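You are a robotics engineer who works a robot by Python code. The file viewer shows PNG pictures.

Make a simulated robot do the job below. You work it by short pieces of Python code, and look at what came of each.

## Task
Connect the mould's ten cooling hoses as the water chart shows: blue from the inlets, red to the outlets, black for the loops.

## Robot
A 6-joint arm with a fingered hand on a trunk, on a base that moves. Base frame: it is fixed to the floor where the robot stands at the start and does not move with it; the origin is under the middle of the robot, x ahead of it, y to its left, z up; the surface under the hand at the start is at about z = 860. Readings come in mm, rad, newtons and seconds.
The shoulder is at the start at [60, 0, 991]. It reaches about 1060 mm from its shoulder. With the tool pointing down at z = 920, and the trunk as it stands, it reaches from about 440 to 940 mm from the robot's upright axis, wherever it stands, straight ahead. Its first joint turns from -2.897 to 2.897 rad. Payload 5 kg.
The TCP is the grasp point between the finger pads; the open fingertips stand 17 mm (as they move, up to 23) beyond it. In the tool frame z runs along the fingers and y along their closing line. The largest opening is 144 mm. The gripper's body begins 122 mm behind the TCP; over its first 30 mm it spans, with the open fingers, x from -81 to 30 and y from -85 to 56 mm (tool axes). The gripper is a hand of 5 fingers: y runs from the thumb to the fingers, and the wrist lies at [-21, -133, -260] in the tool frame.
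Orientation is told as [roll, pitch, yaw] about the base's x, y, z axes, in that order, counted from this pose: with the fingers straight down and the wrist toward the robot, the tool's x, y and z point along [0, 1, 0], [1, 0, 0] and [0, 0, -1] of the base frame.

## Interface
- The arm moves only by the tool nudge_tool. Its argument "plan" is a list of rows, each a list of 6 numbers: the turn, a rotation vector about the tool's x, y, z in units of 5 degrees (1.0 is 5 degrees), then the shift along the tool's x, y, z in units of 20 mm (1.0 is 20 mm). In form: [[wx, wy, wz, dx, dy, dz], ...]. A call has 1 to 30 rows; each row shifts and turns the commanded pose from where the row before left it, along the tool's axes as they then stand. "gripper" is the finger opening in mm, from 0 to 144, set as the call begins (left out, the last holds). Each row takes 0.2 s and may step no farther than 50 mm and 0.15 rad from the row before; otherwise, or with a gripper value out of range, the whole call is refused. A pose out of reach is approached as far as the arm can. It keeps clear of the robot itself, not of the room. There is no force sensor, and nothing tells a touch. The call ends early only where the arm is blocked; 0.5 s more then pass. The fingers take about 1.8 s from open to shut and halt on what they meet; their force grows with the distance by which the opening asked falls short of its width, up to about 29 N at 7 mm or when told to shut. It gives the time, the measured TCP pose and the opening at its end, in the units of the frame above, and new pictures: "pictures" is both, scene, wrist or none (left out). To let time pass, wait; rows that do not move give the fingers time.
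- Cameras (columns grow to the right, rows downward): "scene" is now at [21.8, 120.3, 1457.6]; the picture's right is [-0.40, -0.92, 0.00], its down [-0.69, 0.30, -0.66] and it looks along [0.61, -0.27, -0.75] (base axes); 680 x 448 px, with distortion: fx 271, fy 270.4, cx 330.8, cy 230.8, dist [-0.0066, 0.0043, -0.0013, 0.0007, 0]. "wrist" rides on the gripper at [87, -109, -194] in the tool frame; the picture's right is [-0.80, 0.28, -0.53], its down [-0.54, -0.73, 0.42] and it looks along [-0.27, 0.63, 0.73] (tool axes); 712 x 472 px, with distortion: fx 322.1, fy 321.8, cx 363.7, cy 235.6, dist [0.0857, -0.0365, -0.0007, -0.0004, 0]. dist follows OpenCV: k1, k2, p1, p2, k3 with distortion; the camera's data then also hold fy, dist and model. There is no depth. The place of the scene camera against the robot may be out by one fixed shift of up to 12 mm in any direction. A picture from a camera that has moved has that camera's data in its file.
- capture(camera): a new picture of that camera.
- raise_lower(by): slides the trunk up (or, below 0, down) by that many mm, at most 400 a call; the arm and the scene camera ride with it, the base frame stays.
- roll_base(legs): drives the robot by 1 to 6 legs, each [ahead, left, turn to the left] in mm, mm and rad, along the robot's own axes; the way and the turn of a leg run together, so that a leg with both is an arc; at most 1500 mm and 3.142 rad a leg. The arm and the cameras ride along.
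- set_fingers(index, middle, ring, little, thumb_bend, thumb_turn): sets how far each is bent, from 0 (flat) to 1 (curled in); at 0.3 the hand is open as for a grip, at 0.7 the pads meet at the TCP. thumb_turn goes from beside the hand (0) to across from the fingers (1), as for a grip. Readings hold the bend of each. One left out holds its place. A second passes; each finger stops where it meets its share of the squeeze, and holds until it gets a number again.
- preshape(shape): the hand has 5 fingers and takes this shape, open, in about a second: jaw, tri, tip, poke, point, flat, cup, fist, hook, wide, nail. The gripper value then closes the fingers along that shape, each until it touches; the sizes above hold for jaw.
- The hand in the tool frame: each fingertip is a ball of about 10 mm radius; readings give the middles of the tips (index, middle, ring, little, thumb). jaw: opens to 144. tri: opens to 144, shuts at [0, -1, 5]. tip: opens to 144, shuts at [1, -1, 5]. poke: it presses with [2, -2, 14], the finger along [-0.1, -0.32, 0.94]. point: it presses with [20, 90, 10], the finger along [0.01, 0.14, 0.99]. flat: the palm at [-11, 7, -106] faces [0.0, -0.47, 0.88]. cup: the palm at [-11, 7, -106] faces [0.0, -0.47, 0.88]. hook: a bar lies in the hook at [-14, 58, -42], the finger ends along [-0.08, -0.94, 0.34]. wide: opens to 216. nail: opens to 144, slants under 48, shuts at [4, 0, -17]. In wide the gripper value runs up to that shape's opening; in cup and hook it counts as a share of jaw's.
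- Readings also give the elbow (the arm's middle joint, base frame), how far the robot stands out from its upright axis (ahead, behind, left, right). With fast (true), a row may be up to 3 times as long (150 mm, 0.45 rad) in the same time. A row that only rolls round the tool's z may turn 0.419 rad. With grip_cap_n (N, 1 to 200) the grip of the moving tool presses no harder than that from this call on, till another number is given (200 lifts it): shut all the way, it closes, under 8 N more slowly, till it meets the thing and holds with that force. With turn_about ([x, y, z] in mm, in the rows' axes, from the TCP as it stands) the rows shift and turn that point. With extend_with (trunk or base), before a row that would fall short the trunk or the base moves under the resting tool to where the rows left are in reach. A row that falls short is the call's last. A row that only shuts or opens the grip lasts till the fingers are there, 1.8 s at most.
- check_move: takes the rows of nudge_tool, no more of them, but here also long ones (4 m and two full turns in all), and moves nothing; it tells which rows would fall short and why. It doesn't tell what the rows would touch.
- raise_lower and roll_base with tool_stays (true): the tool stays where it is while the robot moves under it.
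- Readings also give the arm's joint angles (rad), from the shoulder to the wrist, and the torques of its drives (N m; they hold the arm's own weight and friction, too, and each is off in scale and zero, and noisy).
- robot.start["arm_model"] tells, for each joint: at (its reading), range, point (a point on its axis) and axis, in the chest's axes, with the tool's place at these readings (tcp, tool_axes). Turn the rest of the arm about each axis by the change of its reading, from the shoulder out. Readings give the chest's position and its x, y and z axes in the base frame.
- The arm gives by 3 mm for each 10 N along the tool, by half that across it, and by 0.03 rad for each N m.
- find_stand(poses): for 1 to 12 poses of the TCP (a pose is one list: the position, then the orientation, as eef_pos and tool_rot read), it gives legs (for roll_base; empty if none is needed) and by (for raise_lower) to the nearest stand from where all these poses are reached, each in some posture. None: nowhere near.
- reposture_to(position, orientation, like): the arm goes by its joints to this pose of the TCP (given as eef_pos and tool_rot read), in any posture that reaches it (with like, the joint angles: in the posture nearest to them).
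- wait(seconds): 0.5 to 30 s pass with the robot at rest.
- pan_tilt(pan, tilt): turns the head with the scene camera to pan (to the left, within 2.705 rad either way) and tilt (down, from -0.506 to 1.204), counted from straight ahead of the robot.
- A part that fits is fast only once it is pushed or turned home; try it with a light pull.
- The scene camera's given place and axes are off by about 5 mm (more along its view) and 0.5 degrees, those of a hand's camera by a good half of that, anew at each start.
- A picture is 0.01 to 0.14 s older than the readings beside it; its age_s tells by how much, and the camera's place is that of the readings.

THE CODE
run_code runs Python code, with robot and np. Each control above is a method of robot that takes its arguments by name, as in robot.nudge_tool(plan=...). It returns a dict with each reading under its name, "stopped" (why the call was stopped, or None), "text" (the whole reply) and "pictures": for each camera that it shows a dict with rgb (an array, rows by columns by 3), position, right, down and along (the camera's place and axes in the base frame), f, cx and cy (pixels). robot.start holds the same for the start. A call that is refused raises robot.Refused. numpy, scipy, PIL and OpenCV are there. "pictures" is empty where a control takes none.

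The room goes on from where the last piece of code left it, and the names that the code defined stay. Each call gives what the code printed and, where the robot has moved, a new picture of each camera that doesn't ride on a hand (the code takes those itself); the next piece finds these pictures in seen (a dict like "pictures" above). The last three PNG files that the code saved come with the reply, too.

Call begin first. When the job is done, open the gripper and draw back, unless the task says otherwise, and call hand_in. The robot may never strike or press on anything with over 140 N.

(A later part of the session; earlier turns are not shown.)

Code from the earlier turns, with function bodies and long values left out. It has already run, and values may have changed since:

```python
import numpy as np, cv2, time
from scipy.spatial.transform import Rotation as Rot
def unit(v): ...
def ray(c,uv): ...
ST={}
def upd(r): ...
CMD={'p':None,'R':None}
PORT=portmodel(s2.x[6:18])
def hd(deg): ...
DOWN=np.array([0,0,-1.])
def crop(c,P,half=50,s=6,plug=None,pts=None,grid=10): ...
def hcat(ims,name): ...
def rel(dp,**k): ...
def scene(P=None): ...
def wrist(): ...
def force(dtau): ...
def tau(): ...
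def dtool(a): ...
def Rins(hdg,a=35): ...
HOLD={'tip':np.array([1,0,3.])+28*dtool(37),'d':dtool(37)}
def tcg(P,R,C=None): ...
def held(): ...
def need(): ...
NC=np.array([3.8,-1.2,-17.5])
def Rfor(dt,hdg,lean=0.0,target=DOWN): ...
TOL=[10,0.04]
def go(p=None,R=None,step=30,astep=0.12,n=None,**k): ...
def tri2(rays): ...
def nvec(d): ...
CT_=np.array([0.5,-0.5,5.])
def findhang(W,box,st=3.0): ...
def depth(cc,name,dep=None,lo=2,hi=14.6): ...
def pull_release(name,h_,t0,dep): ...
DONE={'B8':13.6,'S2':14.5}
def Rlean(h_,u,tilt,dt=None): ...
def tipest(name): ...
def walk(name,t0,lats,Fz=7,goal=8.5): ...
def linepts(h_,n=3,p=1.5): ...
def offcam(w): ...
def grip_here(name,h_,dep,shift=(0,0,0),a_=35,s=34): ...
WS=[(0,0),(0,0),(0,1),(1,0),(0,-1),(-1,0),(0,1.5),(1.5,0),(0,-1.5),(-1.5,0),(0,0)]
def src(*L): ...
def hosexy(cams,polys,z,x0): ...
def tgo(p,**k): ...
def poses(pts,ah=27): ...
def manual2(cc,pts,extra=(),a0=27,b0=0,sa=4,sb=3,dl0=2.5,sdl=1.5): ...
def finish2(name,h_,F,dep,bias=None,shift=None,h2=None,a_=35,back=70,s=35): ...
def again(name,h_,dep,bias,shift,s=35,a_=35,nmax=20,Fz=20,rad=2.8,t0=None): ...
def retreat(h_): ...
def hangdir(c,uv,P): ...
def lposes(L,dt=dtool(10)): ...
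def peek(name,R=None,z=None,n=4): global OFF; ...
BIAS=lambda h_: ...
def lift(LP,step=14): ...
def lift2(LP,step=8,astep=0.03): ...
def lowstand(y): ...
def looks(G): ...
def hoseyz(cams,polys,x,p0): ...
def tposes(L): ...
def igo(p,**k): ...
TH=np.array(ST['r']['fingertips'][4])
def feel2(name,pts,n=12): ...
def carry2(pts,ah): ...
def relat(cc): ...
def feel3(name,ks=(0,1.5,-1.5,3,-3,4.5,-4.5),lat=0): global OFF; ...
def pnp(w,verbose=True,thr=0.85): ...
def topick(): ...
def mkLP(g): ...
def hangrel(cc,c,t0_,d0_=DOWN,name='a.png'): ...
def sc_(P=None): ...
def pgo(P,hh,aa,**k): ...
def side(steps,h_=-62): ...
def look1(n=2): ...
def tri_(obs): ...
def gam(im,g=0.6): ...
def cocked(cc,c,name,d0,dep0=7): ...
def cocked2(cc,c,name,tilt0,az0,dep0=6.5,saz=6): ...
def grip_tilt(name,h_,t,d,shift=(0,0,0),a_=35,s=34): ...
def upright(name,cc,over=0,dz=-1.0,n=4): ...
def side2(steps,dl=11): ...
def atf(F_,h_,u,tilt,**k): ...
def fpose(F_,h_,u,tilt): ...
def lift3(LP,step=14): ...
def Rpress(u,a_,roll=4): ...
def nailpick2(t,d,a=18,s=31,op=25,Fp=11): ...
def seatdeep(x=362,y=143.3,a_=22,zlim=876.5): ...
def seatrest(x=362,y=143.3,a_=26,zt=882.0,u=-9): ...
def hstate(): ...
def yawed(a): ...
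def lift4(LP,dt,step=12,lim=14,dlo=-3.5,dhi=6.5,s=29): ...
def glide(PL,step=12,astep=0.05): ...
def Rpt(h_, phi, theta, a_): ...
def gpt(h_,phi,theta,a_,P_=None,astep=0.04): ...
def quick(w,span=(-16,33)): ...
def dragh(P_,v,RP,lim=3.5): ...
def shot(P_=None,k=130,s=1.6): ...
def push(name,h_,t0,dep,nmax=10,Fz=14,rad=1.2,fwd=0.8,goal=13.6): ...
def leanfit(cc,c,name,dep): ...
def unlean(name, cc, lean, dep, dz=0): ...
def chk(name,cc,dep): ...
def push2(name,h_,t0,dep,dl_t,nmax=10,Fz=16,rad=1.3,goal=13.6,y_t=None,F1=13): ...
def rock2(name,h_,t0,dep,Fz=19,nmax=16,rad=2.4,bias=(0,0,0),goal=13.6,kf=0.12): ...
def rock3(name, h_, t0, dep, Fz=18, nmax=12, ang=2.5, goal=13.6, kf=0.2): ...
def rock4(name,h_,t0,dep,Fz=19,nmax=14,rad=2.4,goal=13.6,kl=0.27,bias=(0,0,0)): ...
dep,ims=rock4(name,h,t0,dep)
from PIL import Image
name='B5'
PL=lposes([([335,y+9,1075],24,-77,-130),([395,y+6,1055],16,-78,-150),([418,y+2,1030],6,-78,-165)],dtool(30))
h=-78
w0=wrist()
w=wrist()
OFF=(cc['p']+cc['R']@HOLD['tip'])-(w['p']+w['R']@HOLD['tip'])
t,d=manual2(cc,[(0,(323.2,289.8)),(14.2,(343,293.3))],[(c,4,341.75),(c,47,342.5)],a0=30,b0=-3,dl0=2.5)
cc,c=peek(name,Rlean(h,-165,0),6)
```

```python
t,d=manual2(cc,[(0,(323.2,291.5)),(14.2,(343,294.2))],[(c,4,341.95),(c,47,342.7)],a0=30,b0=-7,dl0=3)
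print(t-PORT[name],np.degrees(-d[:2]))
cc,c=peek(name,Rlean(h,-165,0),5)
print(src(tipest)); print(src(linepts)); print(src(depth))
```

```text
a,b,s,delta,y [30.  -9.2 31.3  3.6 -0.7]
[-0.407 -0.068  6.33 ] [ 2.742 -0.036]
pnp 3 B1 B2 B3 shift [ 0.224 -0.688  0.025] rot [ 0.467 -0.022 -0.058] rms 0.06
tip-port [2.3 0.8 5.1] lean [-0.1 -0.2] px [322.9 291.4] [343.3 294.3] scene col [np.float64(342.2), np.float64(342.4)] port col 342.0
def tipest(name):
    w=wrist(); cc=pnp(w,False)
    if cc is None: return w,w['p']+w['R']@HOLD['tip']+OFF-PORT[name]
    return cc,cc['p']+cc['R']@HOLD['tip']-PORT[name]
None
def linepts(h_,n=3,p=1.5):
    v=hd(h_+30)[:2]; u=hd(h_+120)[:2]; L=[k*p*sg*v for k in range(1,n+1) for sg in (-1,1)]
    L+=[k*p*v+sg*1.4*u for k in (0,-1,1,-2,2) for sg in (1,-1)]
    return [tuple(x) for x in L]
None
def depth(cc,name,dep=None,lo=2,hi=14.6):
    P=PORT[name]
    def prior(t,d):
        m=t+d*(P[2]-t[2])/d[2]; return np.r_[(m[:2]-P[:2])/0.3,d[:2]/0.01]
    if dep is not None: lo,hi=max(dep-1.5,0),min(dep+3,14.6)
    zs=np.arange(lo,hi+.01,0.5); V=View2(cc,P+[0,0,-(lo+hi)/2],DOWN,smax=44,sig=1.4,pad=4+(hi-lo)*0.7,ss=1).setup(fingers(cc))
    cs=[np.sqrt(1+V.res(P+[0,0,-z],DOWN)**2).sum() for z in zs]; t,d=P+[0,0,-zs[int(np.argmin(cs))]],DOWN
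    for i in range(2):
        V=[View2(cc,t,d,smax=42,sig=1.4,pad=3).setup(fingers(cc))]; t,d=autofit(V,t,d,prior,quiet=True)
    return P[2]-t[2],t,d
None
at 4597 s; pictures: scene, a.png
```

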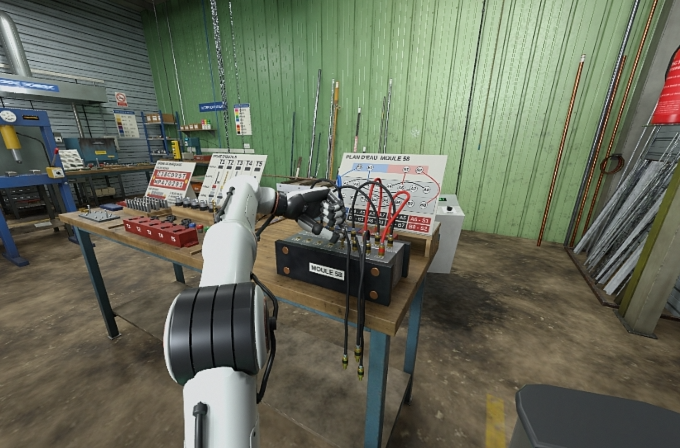

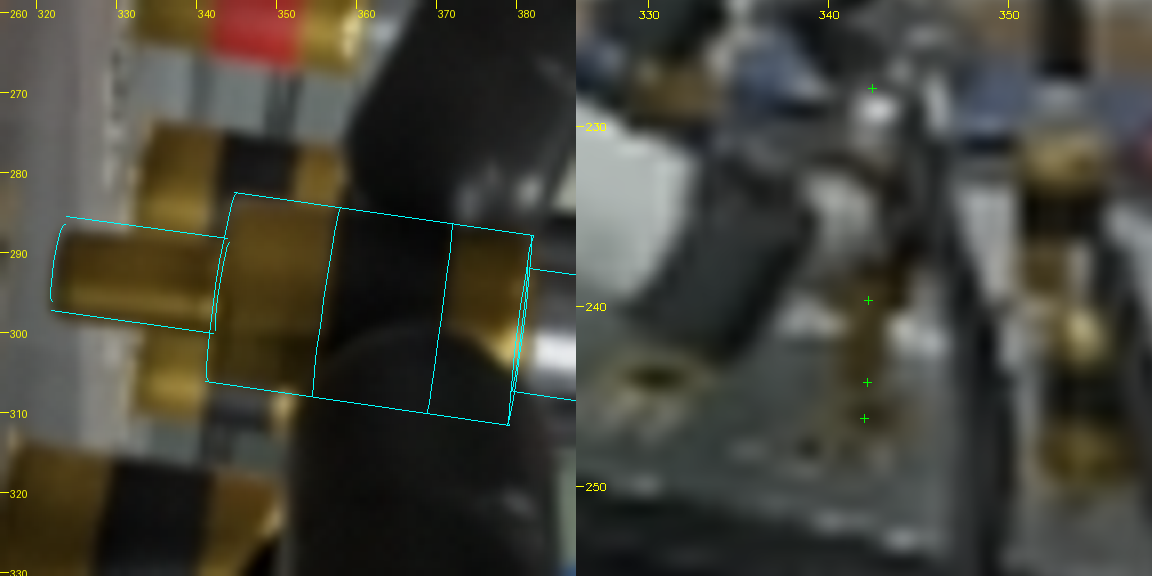

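```python
t,d=manual2(cc,[(0,(323.2,292.3)),(14.2,(343.2,294.7))],[(c,4,342.0),(c,47,342.7)],a0=30,b0=-9,dl0=3.5)
print(t-PORT[name],np.degrees(-d[:2]))
t0=feel2(name,linepts(h),8)
cc,c=peek(name)
```

```text
a,b,s,delta,y [ 29.4 -10.7  31.1   3.9  -0.7]
[1.644 0.822 5.259] [ 1.43  -0.602]
touch [-0.  -0.5  5.1] [-1.   0.8 -0. ] mean xy [-0.9  0.7]
0 0.0 0.0 F [ 0.1 -0.3  2.4] tip [ 0.1 -1.9 -0.7] sep 28.4
1 -1.0 1.1 F [ 0.3 -0.3  5.2] tip [-1.2  0.1  0. ] sep 28.8
2 1.0 -1.1 F [-0.4  0.3  0.9] tip [ 0.4 -2.5 -1.4] sep 28.8
pnp: too few ['B1', 'B2']
tip-port [ 0.4 -2.5 -1.4] lean [ 1.8 -0.4] px [322.9 292.2] [343.5 294.8] scene col [np.float64(342.9), np.float64(343.4)] port col 342.0
at 4613 s; pictures: scene, a.png
```

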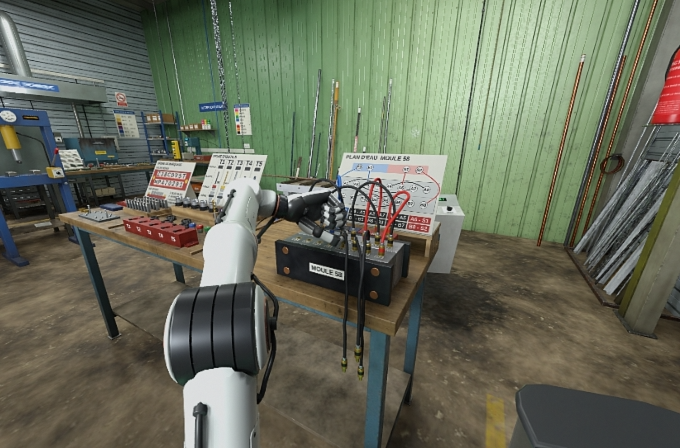

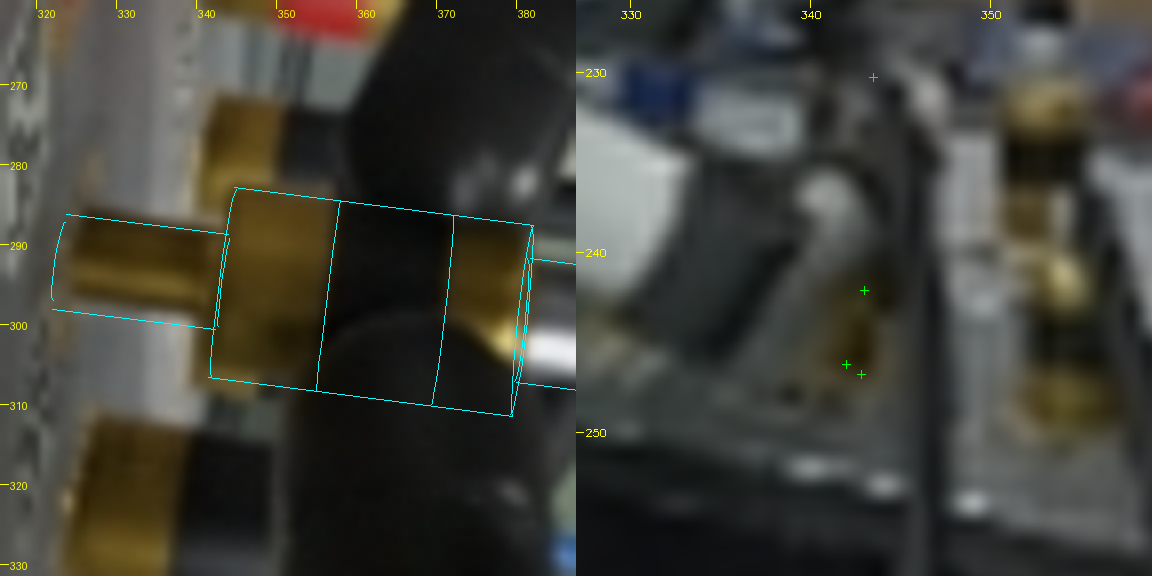

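```python
for i in range(5):
    rel([0,0.25,-1.3]); F=force(tau()-t0); cc,e=tipest(name); print(F.round(1),e.round(1),held())
    if F[2]>6: break
cc,c=peek(name)
w=wrist(); print('tips world',[(w['p']+w['R']@x).round(0) for x in w['tips']]); print('cam',w['position'])
```

```text
[-0.1  0.1  3.3] [ 0.6 -2.8 -2.5] 28.799999999999997
[-0.  -0.9  4.4] [ 0.1 -1.2 -3.5] 28.700000000000003
[ 0.4 -0.3  6.2] [ 0.7 -1.9 -3.5] 28.700000000000003
pnp: too few ['B1', 'B2']
tip-port [ 0.7 -1.9 -3.5] lean [ 1.7 -0.5] px [322.9 292.2] [343.5 294.8] scene col [np.float64(342.7), np.float64(343.3)] port col 342.0
tips world [array([ 438., -418.,  997.]), array([ 409., -371., 1044.]), array([ 402., -377., 1067.]), array([ 399., -380., 1086.]), array([ 409., -422.,  998.])]
cam [ 294.69  -240.849  997.525]
at 4614 s; pictures: scene, a.png
```

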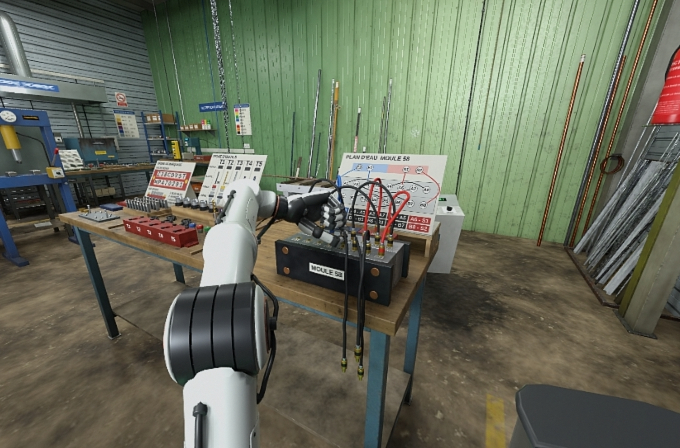

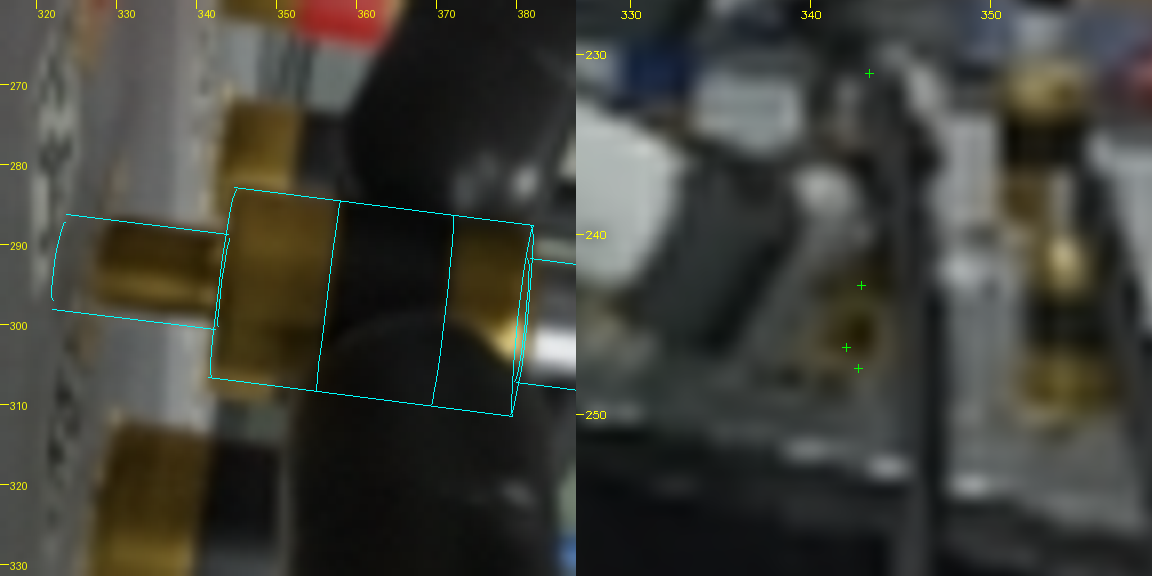

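```python
TOL[:]=[30,0.09]
G=CMD['p']+CMD['R']@NC; Rs=CMD['R'].copy(); Rt=Rfor(unit(dtool(30.5)+[0,-0.04,0]),h)
rv=Rot.from_matrix(Rt@Rs.T).as_rotvec(); print(np.degrees(rv))
for k in (1,2,3):
    R=Rot.from_rotvec(rv*k/3).as_matrix()@Rs; go(tcg(G,R,NC),R,astep=0.025); print(force(tau()-t0).round(1),held())
w=wrist(); cc=pnp(w); dep,t,d=depth(cc,name,4); print(dep,np.degrees(-d[:2]))
hcat([crop(cc,t-20*d,36,8,(t,d))],'a.png')
print((cc['p']+cc['R']@NC-PORT[name]).round(1))
```

```text
[-0.579  6.877  3.96 ]
[ 0.2 -0.8  6.2] 28.700000000000003
[ 0.6 -1.3  4.8] 28.8
[ 1.5 -0.3  4.3] 28.8
pnp: too few ['B1', 'B2']
Traceback (most recent call last):
  File "code524", line 6, in <module>
    w=wrist(); cc=pnp(w); dep,t,d=depth(cc,name,4); print(dep,np.degrees(-d[:2]))
                                  ~~~~~^^^^^^^^^^^
  File "code158", line 7, in depth
    zs=np.arange(lo,hi+.01,0.5); V=View2(cc,P+[0,0,-(lo+hi)/2],DOWN,smax=44,sig=1.4,pad=4+(hi-lo)*0.7,ss=1).setup(fingers(cc))
                                   ~~~~~^^^^^^^^^^^^^^^^^^^^^^^^^^^^^^^^^^^^^^^^^^^^^^^^^^^^^^^^^^^^^^^^^^^
TypeError: 'NoneType' object is not subscriptable
at 4616 s; pictures: scene
```

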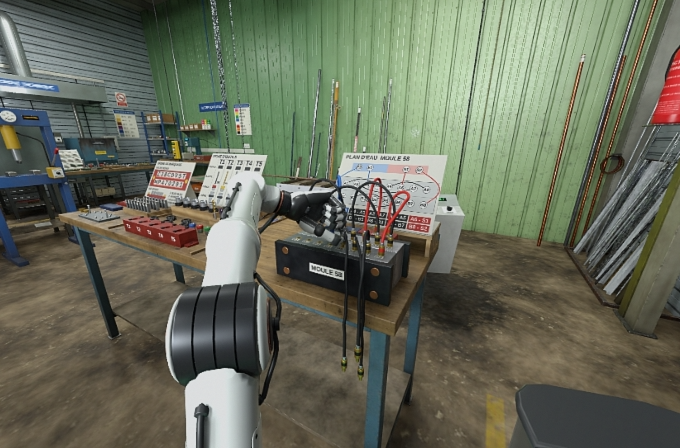

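```python
w=wrist(); cc=pnp(w,False); dep,t,d=depth(cc,name,4); print(dep,np.degrees(-d[:2]),w['position'],OFF)
hcat([crop(cc,t-20*d,36,8,(t,d))],'a.png'); Image.fromarray(w['rgb']).save('b.png')
print((cc['p']+cc['R']@NC-PORT[name]).round(1)); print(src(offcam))
```

```text
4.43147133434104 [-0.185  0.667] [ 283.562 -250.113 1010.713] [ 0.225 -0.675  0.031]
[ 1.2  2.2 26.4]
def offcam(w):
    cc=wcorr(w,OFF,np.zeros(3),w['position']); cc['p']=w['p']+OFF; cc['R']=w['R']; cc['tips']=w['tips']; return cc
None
at 4617 s; pictures: a.png, b.png
```

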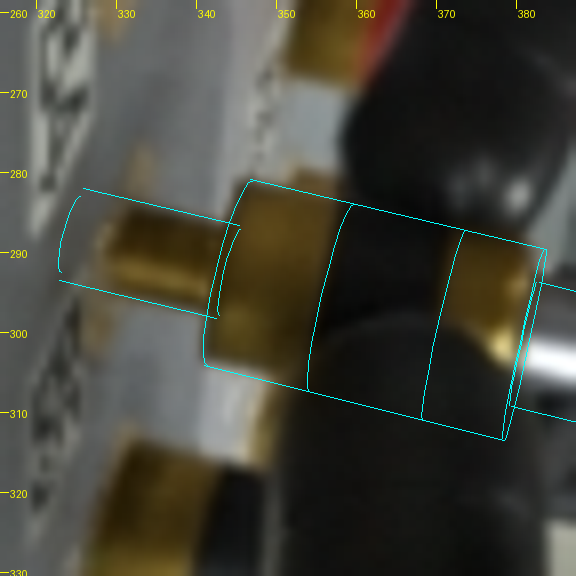

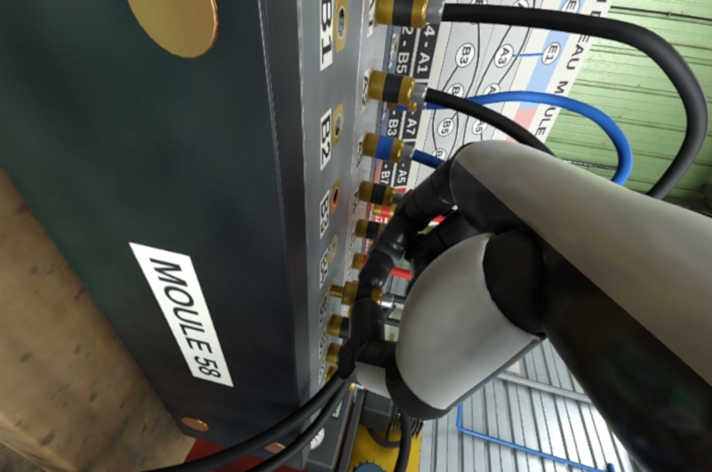

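```python
G=CMD['p']+CMD['R']@NC; Rs=CMD['R'].copy(); Rt=Rfor(unit(dtool(33.5)+[0,-0.02,0]),h)
go(tcg(G,Rt,NC),Rt,astep=0.02); print(force(tau()-t0).round(1),held())
w=wrist(); cc=pnp(w,False); dep,t,d=depth(cc,name,4); print(dep)
HOLD['tip']=cc['R'].T@(PORT[name]+[0,0,-dep]-cc['p']); HOLD['d']=cc['R'].T@DOWN
g=cc['R'].T@(PORT[name]+[0,0,25]-cc['p'])-NC; print('delta',g@nvec(HOLD['d']),g)
dep,F,cc,t,d=push2(name,h,t0,dep,2.0,y_t=0.0,rad=1.8,nmax=10)
hcat([crop(cc,t-20*d,36,8,(t,d))],'a.png')
```

```text
[ 2.  -2.1  4.1] 28.8
4.850805414550905
delta 2.103823867687839 [-0.586 -0.752  2.15 ]
B5 [ 4 -1  7] 5.9/5.8 d2.1 y0.5 s28.8 | [ 5 -2  9] 6.4/6.2 d2.9 y0.6 s28.8 | [ 5  0 12] 6.4/6.5 d2.4 y2.3 s28.8 | [ 7  1 13] 6.7/6.5 d2.7 y3.7 s29.6 | [ 1  1 12] 6.6/6.6 d2.4 y3.2 s28.9 | [-4  2 13] 6.8/7.2 d1.0 y1.3 s28.9 | [-2 -1 12] 6.7/7.2 d1.0 y1.3 s28.9 | [-5 -1 13] 7.0/7.6 d2.1 y0.6 s29.0 | [ 1  0 13] 6.9/7.7 d2.2 y1.0 s29.0 | [ 0 -2 12] 6.9/7.6 d2.3 y1.4 s29.0
at 4626 s; pictures: scene, a.png
```

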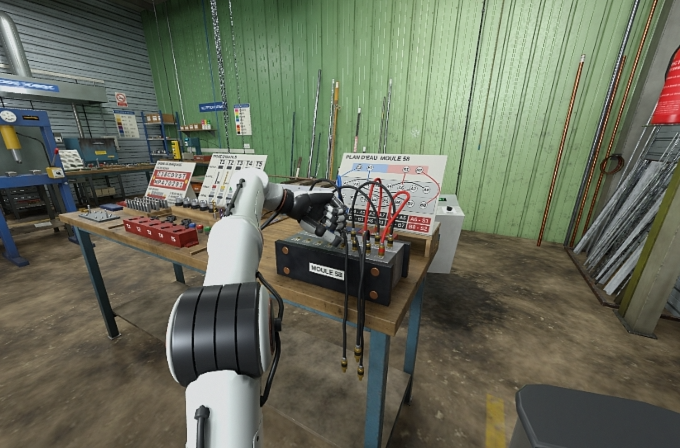

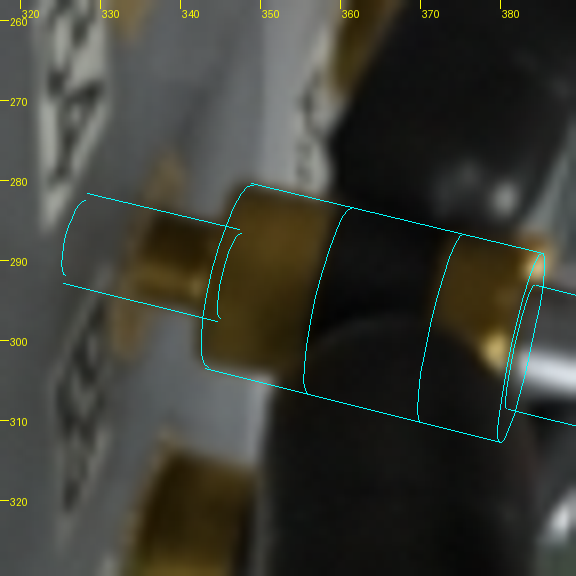

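```python
dep,F,cc,t,d=push2(name,h,t0,dep,2.0,y_t=0.5,rad=1.8,nmax=10,F1=16,Fz=17)
hcat([crop(cc,t-20*d,36,8,(t,d))],'a.png')
```

```text
B5 [ 2 -1 16] 7.2/8.0 d2.4 y1.4 s29.2 | [ 4 -2 14] 7.9/8.8 d3.1 y1.6 s28.5 | [ 4  1 16] 8.5/9.5 d3.3 y1.9 s28.5 | [ 7  2 17] 8.7/10.0 d2.7 y2.2 s27.8 | [ 3  1 17] 8.6/10.0 d2.6 y2.3 s28.7 | [ 2  4 17] 8.7/10.2 d2.5 y2.1 s28.7 | [ 3  5 17] 8.7/10.2 d2.4 y2.2 s28.7 | [ 0  5 17] 8.7/10.1 d2.4 y2.5 s28.7 | [ 2  5 17] 8.7/10.2 d2.4 y2.3 s28.7 | [ 1  2 17] 8.7/10.2 d2.4 y2.3 s28.7
at 4630 s; pictures: scene, a.png
```

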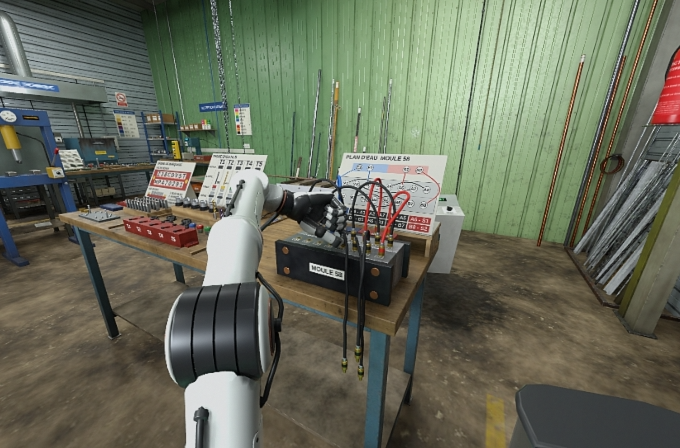

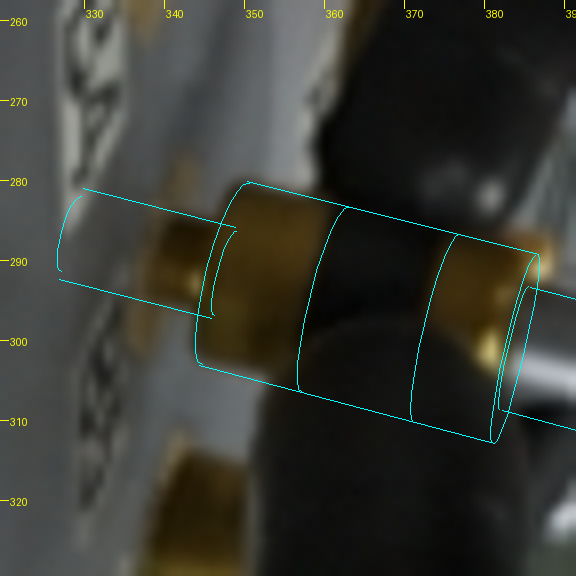

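```python
F=force(tau()-t0); rel([0,0,F[2]*0.5],n=2); print(force(tau()-t0).round(1))
go(gripper=24); upd(robot.wait(seconds=0.6)); TOL[:]=[10,0.04]
rel(-35*hd(h)+[0,0,12],step=8); w=wrist(); cc=pnp(w,False); dep,t,d=depth(cc,name,dep); print(dep,np.degrees(-d[:2]))
i0=crop(cc,t-20*d,36,8,(t,d))
rel(-30*hd(h)+[-45,0,20],step=10)
w=wrist(); hcat([i0],'a.png'); Image.fromarray(w['rgb']).save('b.png')
```

```text
[2.4 1.2 1.6]
9.474430106102545 [-0.009 -0.023]
at 4635 s; pictures: scene, a.png, b.png
```

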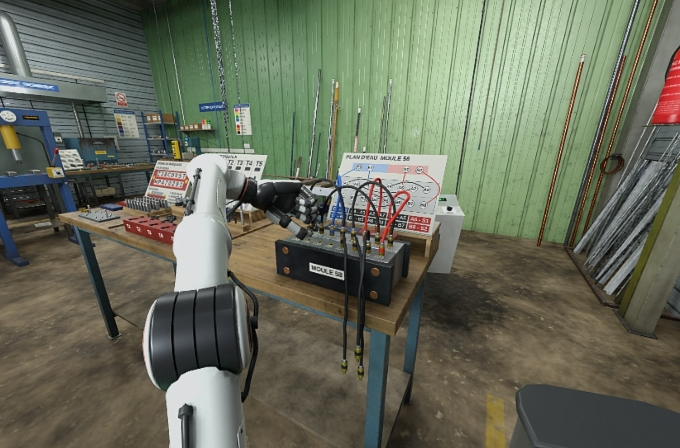

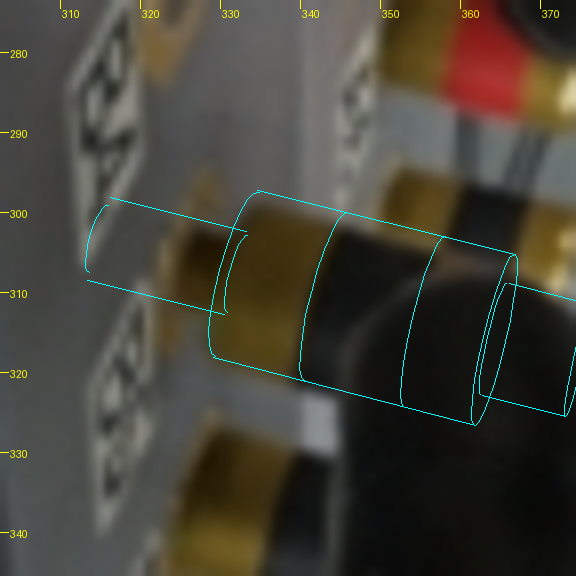

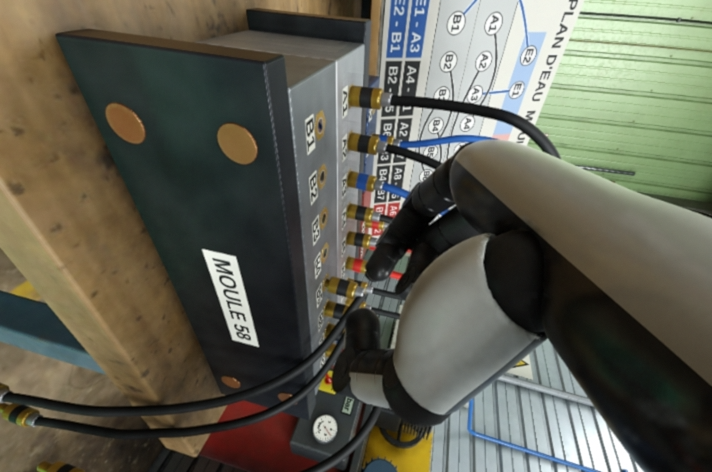

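```python
upd(robot.preshape(shape='tip')); go(gripper=26); upd(robot.wait(seconds=1.0))
h=-74; dep=9.0
R=Rins(h,35); g=PORT[name]+[0,0,34-dep]
go(tcg(g-40*hd(h)+[0,0,12],R,CT_),R,step=10,astep=0.04)
w=wrist(); cc=pnp(w); cc=cc or offcam(w); dep,t,d=depth(cc,name,dep); print(dep)
i0=crop(cc,t-20*d,50,6,(t,d))
go(tcg(g-14*hd(h)+[0,0,3],R,CT_),R,step=8,astep=0.04)
w=wrist(); cc=pnp(w); cc=cc or offcam(w); dep,t,d=depth(cc,name,dep); print(dep)
hcat([i0,crop(cc,t-20*d,50,6,(t,d))],'a.png')
```

```text
pnp 4 B1 B2 B3 B4 shift [-0.797  0.629  0.179] rot [ 0.725  0.006 -0.445] rms 0.06
9.955740106409166
pnp 4 B1 B2 B3 B4 shift [ 0.079 -0.376 -0.437] rot [-0.696  0.08   0.074] rms 0.19
9.580485290267461
at 4643 s; pictures: scene, a.png
```

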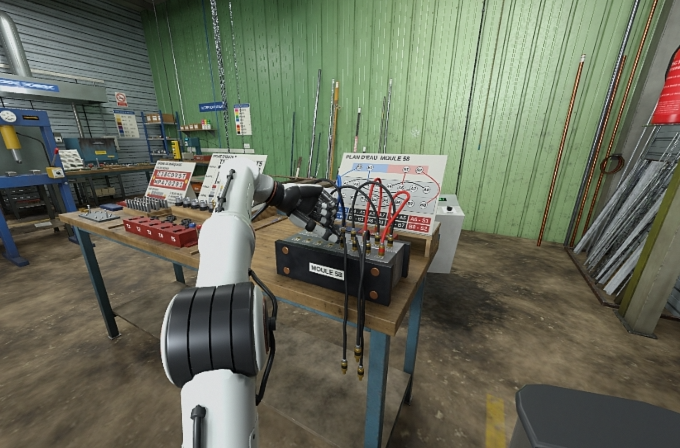

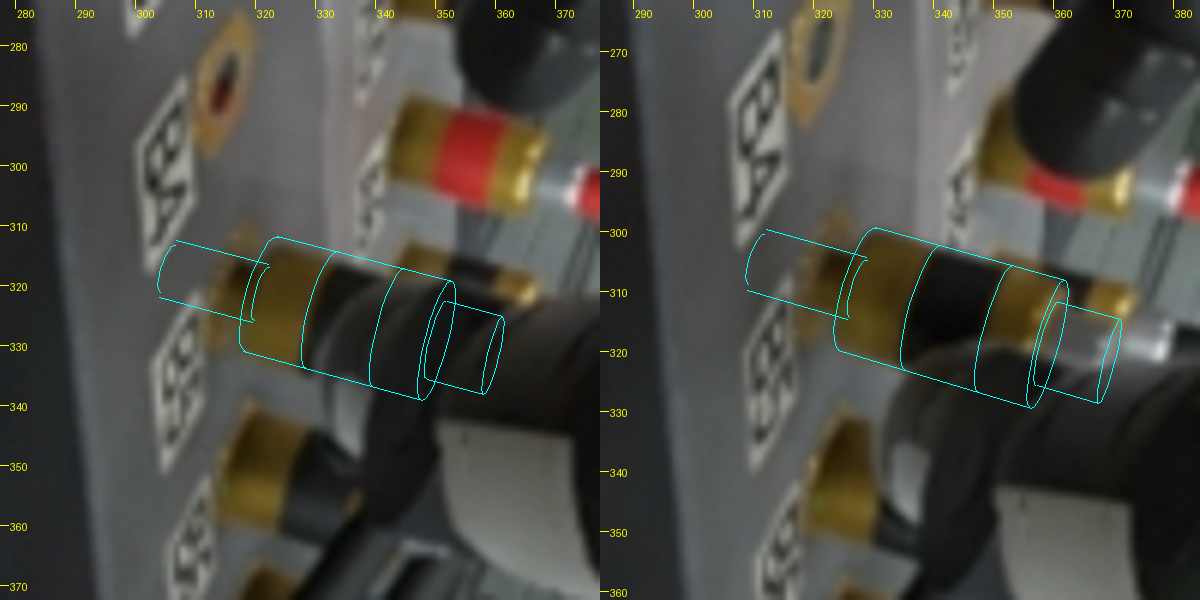

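```python
dep=9.3
t0,i0=grip_here(name,h,dep,shift=-0.3*hd(h),a_=35,s=34); print(held())
dep,ims=rock4(name,h,t0,dep)
hcat([i0]+ims,'a.png')
```

```text
trim [ 0.312  0.528 -0.01 ] [ 0.007 -0.    -0.002]
30.299999999999997
B5 f0 l-0 z5 8.8/9.5 | f0 l3 z10 8.7/10.0 | f-0 l3 z16 8.5/10.3 | f1 l5 z17 9.2/11.4 | f-3 l6 z18 9.5/12.0 | f-2 l9 z18 9.6/12.1 | f-2 l2 z19 9.6/12.2 | f-4 l5 z18 9.7/12.6 | f-0 l6 z18 9.7/12.6 | f-2 l-1 z16 12.5/15.1 | f-2 l6 z17 13.1/15.4 | f2 l6 z15 14.6/16.7 | f-2 l6 z20 14.5/16.9
at 4665 s; pictures: scene, a.png
```

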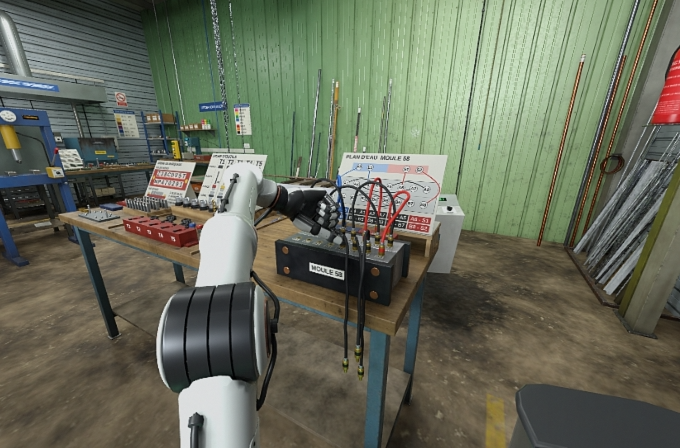

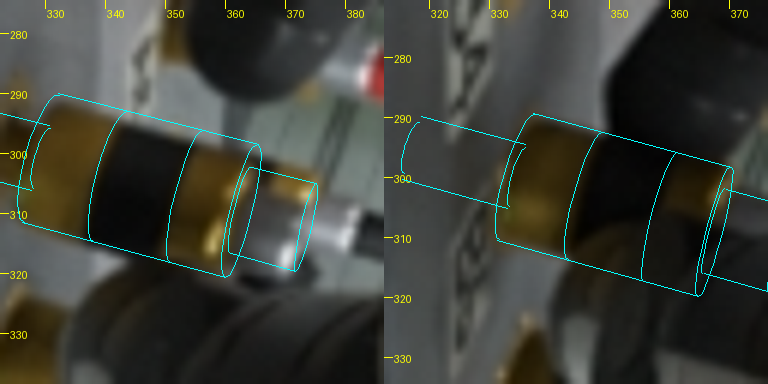

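```python
i0=pull_release(name,h,t0,dep)
rel(-35*hd(h)+[-20,0,15],step=10)
w=wrist(); cc=pnp(w) or offcam(w); Image.fromarray(w['rgb']).save('b.png')
for nm in ['B5','B6']:
    try: print(nm,depth(cc,nm,13.5)[0])
    except Exception as e: print(e)
hcat([i0],'a.png')
```

```text
pull [ 4.6  1.6 -7.2] depth 14.6
B5 free: depth 13.6
pnp 4 B1 B2 B3 B4 shift [-0.449 -1.208 -0.363] rot [ 0.478  0.092 -0.165] rms 0.08
B5 13.863599181015616
B6 14.386938805942009
at 4670 s; pictures: scene, b.png, a.png
```

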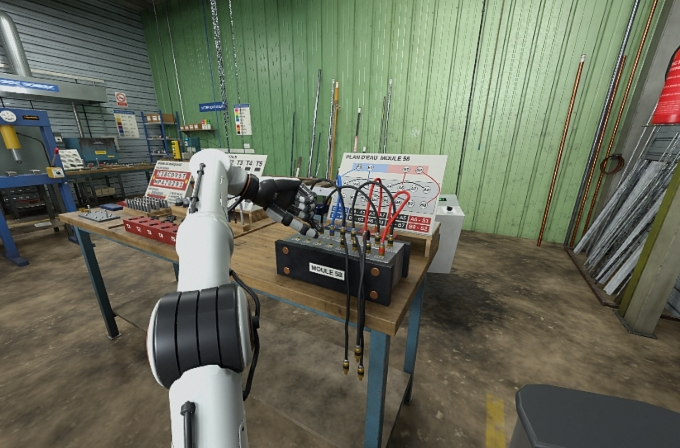

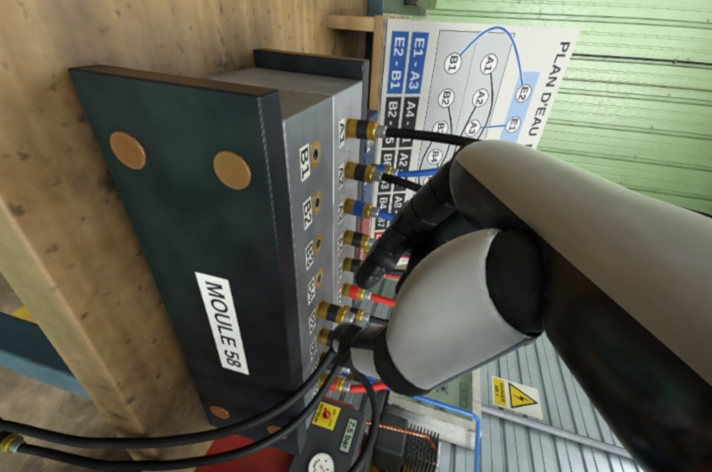

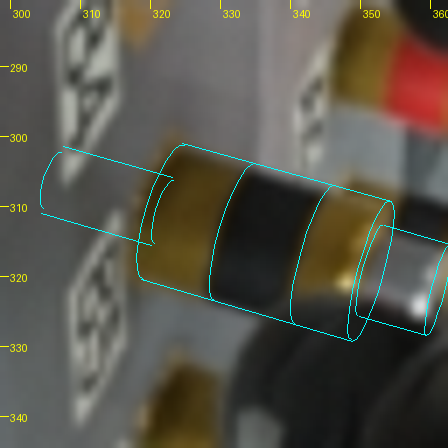

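```python
DONE['B5']=14.5 if isinstance(DONE,dict) else None
print(DONE)
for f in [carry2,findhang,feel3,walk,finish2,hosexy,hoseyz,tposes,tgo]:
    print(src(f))
print(WS,TH)
lowstand(-545)
```

```text
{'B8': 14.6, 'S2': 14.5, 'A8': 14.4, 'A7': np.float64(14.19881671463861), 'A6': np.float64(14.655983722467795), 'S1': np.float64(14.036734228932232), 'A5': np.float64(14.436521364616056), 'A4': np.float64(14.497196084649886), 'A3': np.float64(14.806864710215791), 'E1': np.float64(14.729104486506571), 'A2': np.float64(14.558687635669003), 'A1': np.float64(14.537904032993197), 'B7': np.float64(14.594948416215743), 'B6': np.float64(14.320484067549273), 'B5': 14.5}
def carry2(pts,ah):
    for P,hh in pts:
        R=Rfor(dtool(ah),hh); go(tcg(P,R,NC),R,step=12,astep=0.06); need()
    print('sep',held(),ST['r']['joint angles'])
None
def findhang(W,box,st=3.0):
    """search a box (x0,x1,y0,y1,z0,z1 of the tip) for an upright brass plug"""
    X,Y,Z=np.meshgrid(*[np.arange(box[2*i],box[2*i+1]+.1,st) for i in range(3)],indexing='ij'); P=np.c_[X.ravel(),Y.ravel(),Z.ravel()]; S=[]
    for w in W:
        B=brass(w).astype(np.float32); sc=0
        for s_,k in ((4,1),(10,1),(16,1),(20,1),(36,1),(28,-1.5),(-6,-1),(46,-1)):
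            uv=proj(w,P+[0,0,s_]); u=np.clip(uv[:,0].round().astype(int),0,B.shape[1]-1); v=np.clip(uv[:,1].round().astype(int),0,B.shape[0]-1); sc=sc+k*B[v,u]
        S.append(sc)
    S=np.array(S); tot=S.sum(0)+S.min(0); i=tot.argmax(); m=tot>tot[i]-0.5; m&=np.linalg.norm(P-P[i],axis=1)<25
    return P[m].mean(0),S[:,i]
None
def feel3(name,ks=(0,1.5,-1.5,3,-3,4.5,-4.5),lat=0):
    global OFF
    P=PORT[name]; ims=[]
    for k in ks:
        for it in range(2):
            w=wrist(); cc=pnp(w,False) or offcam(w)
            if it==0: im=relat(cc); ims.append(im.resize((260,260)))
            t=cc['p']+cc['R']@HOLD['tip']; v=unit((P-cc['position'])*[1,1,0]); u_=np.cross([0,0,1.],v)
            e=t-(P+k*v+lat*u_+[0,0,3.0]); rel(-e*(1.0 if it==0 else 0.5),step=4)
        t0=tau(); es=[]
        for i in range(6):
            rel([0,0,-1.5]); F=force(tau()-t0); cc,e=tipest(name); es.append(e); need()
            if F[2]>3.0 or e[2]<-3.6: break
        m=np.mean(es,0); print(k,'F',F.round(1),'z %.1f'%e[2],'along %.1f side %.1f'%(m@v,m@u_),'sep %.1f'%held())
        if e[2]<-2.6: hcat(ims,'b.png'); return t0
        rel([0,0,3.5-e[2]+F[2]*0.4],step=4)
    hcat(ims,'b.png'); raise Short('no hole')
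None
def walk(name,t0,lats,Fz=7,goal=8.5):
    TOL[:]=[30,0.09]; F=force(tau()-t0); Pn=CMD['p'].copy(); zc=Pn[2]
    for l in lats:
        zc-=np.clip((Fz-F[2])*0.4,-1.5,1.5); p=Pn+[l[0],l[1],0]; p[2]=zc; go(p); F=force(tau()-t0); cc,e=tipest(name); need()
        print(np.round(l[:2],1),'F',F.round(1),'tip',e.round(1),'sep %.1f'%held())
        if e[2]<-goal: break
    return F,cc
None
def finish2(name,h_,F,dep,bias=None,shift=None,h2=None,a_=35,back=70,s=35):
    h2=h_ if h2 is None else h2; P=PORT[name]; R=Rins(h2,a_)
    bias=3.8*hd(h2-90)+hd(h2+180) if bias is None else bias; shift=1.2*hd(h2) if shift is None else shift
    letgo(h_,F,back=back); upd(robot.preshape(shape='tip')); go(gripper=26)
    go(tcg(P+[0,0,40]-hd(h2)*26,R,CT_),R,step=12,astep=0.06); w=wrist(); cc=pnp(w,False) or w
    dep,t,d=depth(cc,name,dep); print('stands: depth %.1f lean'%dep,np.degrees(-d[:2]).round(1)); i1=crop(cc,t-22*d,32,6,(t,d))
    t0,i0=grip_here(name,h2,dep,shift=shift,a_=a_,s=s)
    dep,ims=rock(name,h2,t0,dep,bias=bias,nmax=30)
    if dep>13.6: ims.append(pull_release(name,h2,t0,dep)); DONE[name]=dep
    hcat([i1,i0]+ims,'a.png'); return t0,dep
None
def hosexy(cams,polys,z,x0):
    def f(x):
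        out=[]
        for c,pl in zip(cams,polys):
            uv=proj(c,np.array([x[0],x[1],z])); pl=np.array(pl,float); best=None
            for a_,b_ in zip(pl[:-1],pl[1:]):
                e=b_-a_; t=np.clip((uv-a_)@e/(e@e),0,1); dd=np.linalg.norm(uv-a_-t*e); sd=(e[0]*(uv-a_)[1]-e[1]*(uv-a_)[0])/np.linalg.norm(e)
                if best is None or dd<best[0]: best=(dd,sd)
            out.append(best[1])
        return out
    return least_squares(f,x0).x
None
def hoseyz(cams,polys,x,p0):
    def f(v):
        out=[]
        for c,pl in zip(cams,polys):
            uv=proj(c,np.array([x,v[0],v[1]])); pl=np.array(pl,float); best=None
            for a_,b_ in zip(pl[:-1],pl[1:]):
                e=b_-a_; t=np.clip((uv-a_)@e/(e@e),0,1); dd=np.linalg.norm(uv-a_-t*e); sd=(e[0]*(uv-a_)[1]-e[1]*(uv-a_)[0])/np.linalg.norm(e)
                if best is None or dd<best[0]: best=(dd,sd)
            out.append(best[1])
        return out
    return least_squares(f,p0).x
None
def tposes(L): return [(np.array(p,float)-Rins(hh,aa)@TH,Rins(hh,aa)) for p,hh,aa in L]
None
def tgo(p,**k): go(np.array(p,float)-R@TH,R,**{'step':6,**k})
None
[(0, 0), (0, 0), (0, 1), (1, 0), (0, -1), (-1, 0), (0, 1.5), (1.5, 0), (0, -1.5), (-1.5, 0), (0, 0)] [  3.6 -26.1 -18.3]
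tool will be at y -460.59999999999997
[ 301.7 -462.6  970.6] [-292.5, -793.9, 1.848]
at 4679 s; pictures: scene
```

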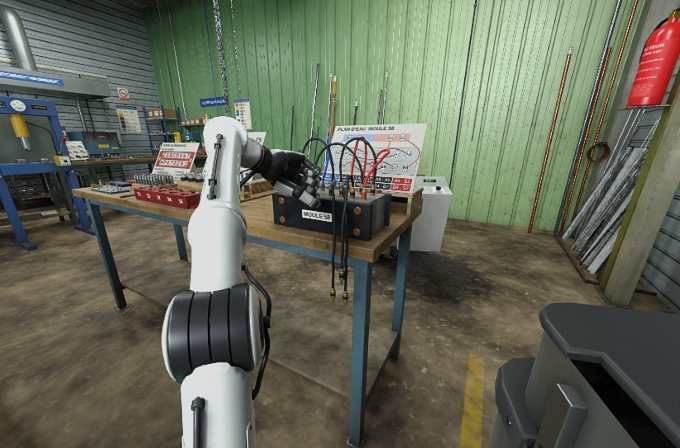

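```python
rel([-95,10,0],step=15)
G=np.array([268,-545,760.])
W=looks(G); c=scene()
Image.fromarray(np.hstack([w['rgb'] for w in W])).save('b.png')
```

```text
at 4688 s; pictures: scene, a.png, b.png
```

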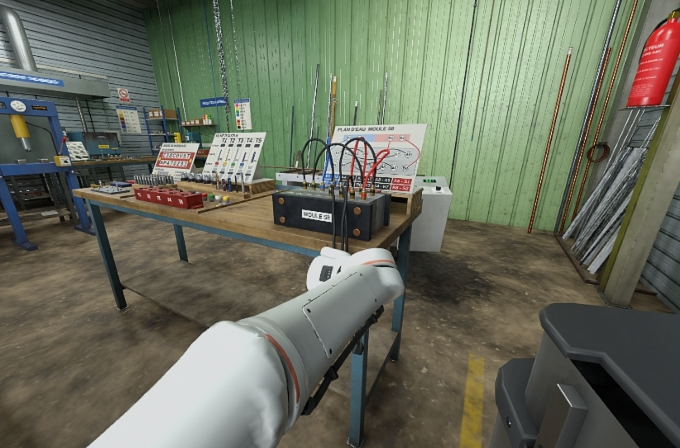

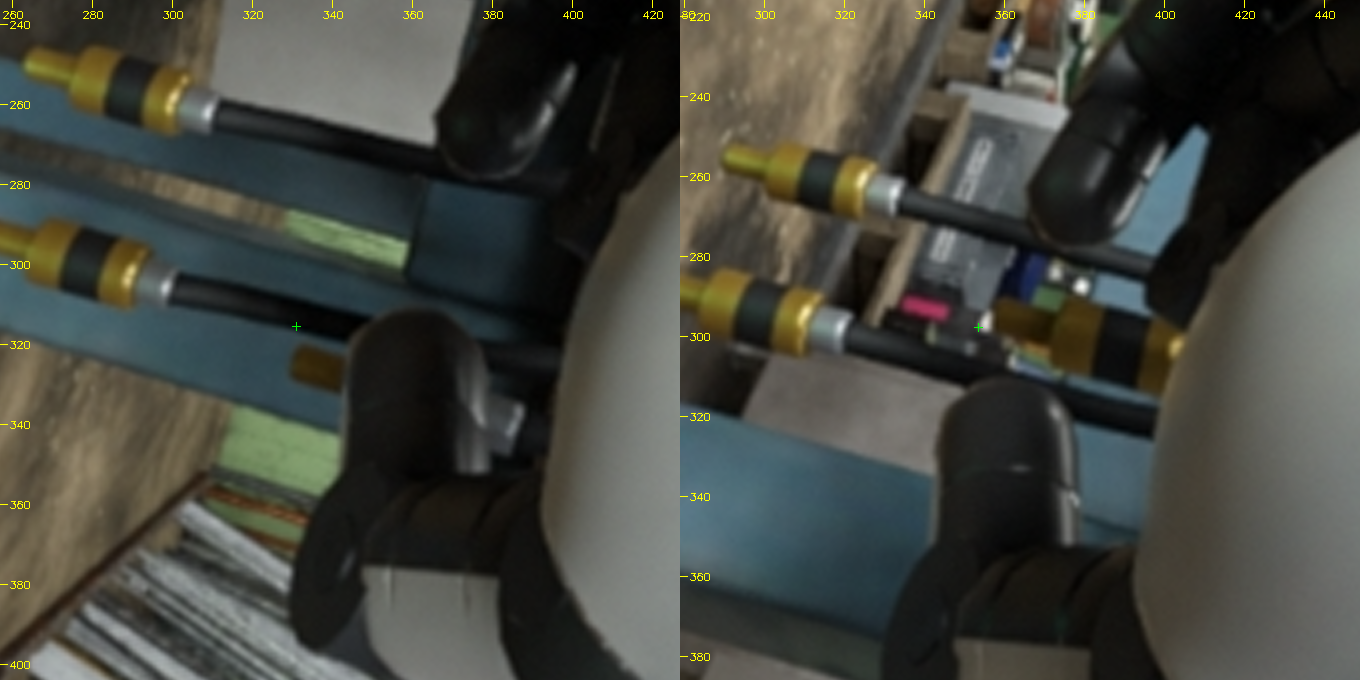

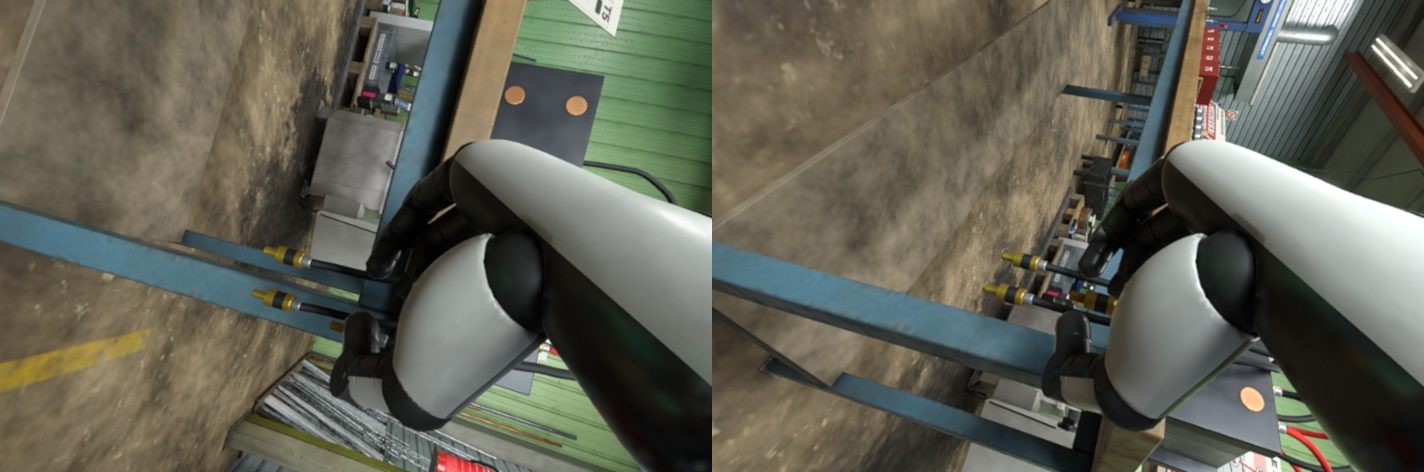

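```python
def tr(uvs): return tri2([(w['position'],ray(w,uv)) for w,uv in zip(W,uvs)])
print('B5 tip',tr([(263,249),(290,255)]),tr([(302,260),(326,263)]))
print('B6 tip',tr([(252,292),(272,288)]),tr([(293,303),(313,297)]))
print('B7 tip',tr([(330,325),(357,295)]))
print('B6 hose',hosexy(W,[[(300,306),(350,315),(395,324)],[(321,299),(360,308),(396,320)]],790,[290,-540]))
```

```text
B5 tip (array([ 282.34 , -505.808,  676.828]), [np.float64(0.6713551107665275), np.float64(0.6713551107665768)]) (array([ 280.768, -505.898,  717.263]), [np.float64(0.5439169335005329), np.float64(0.5439169335005606)])
B6 tip (array([ 283.432, -547.849,  678.164]), [np.float64(0.4685719483127506), np.float64(0.4685719483127374)]) (array([ 282.089, -546.681,  720.037]), [np.float64(0.4096270685127945), np.float64(0.4096270685127592)])
B7 tip (array([ 254.09 , -549.872,  764.15 ]), [np.float64(0.4564537903806876), np.float64(0.4564537903805786)])
B6 hose [ 289.752 -542.138]
at 4688 s; pictures: none, as the robot has not moved
```

```python
rel([-20,0,0]); G=np.array([254,-550,772.])
W=looks(G)
```

```text
at 4695 s; pictures: scene, a.png
```

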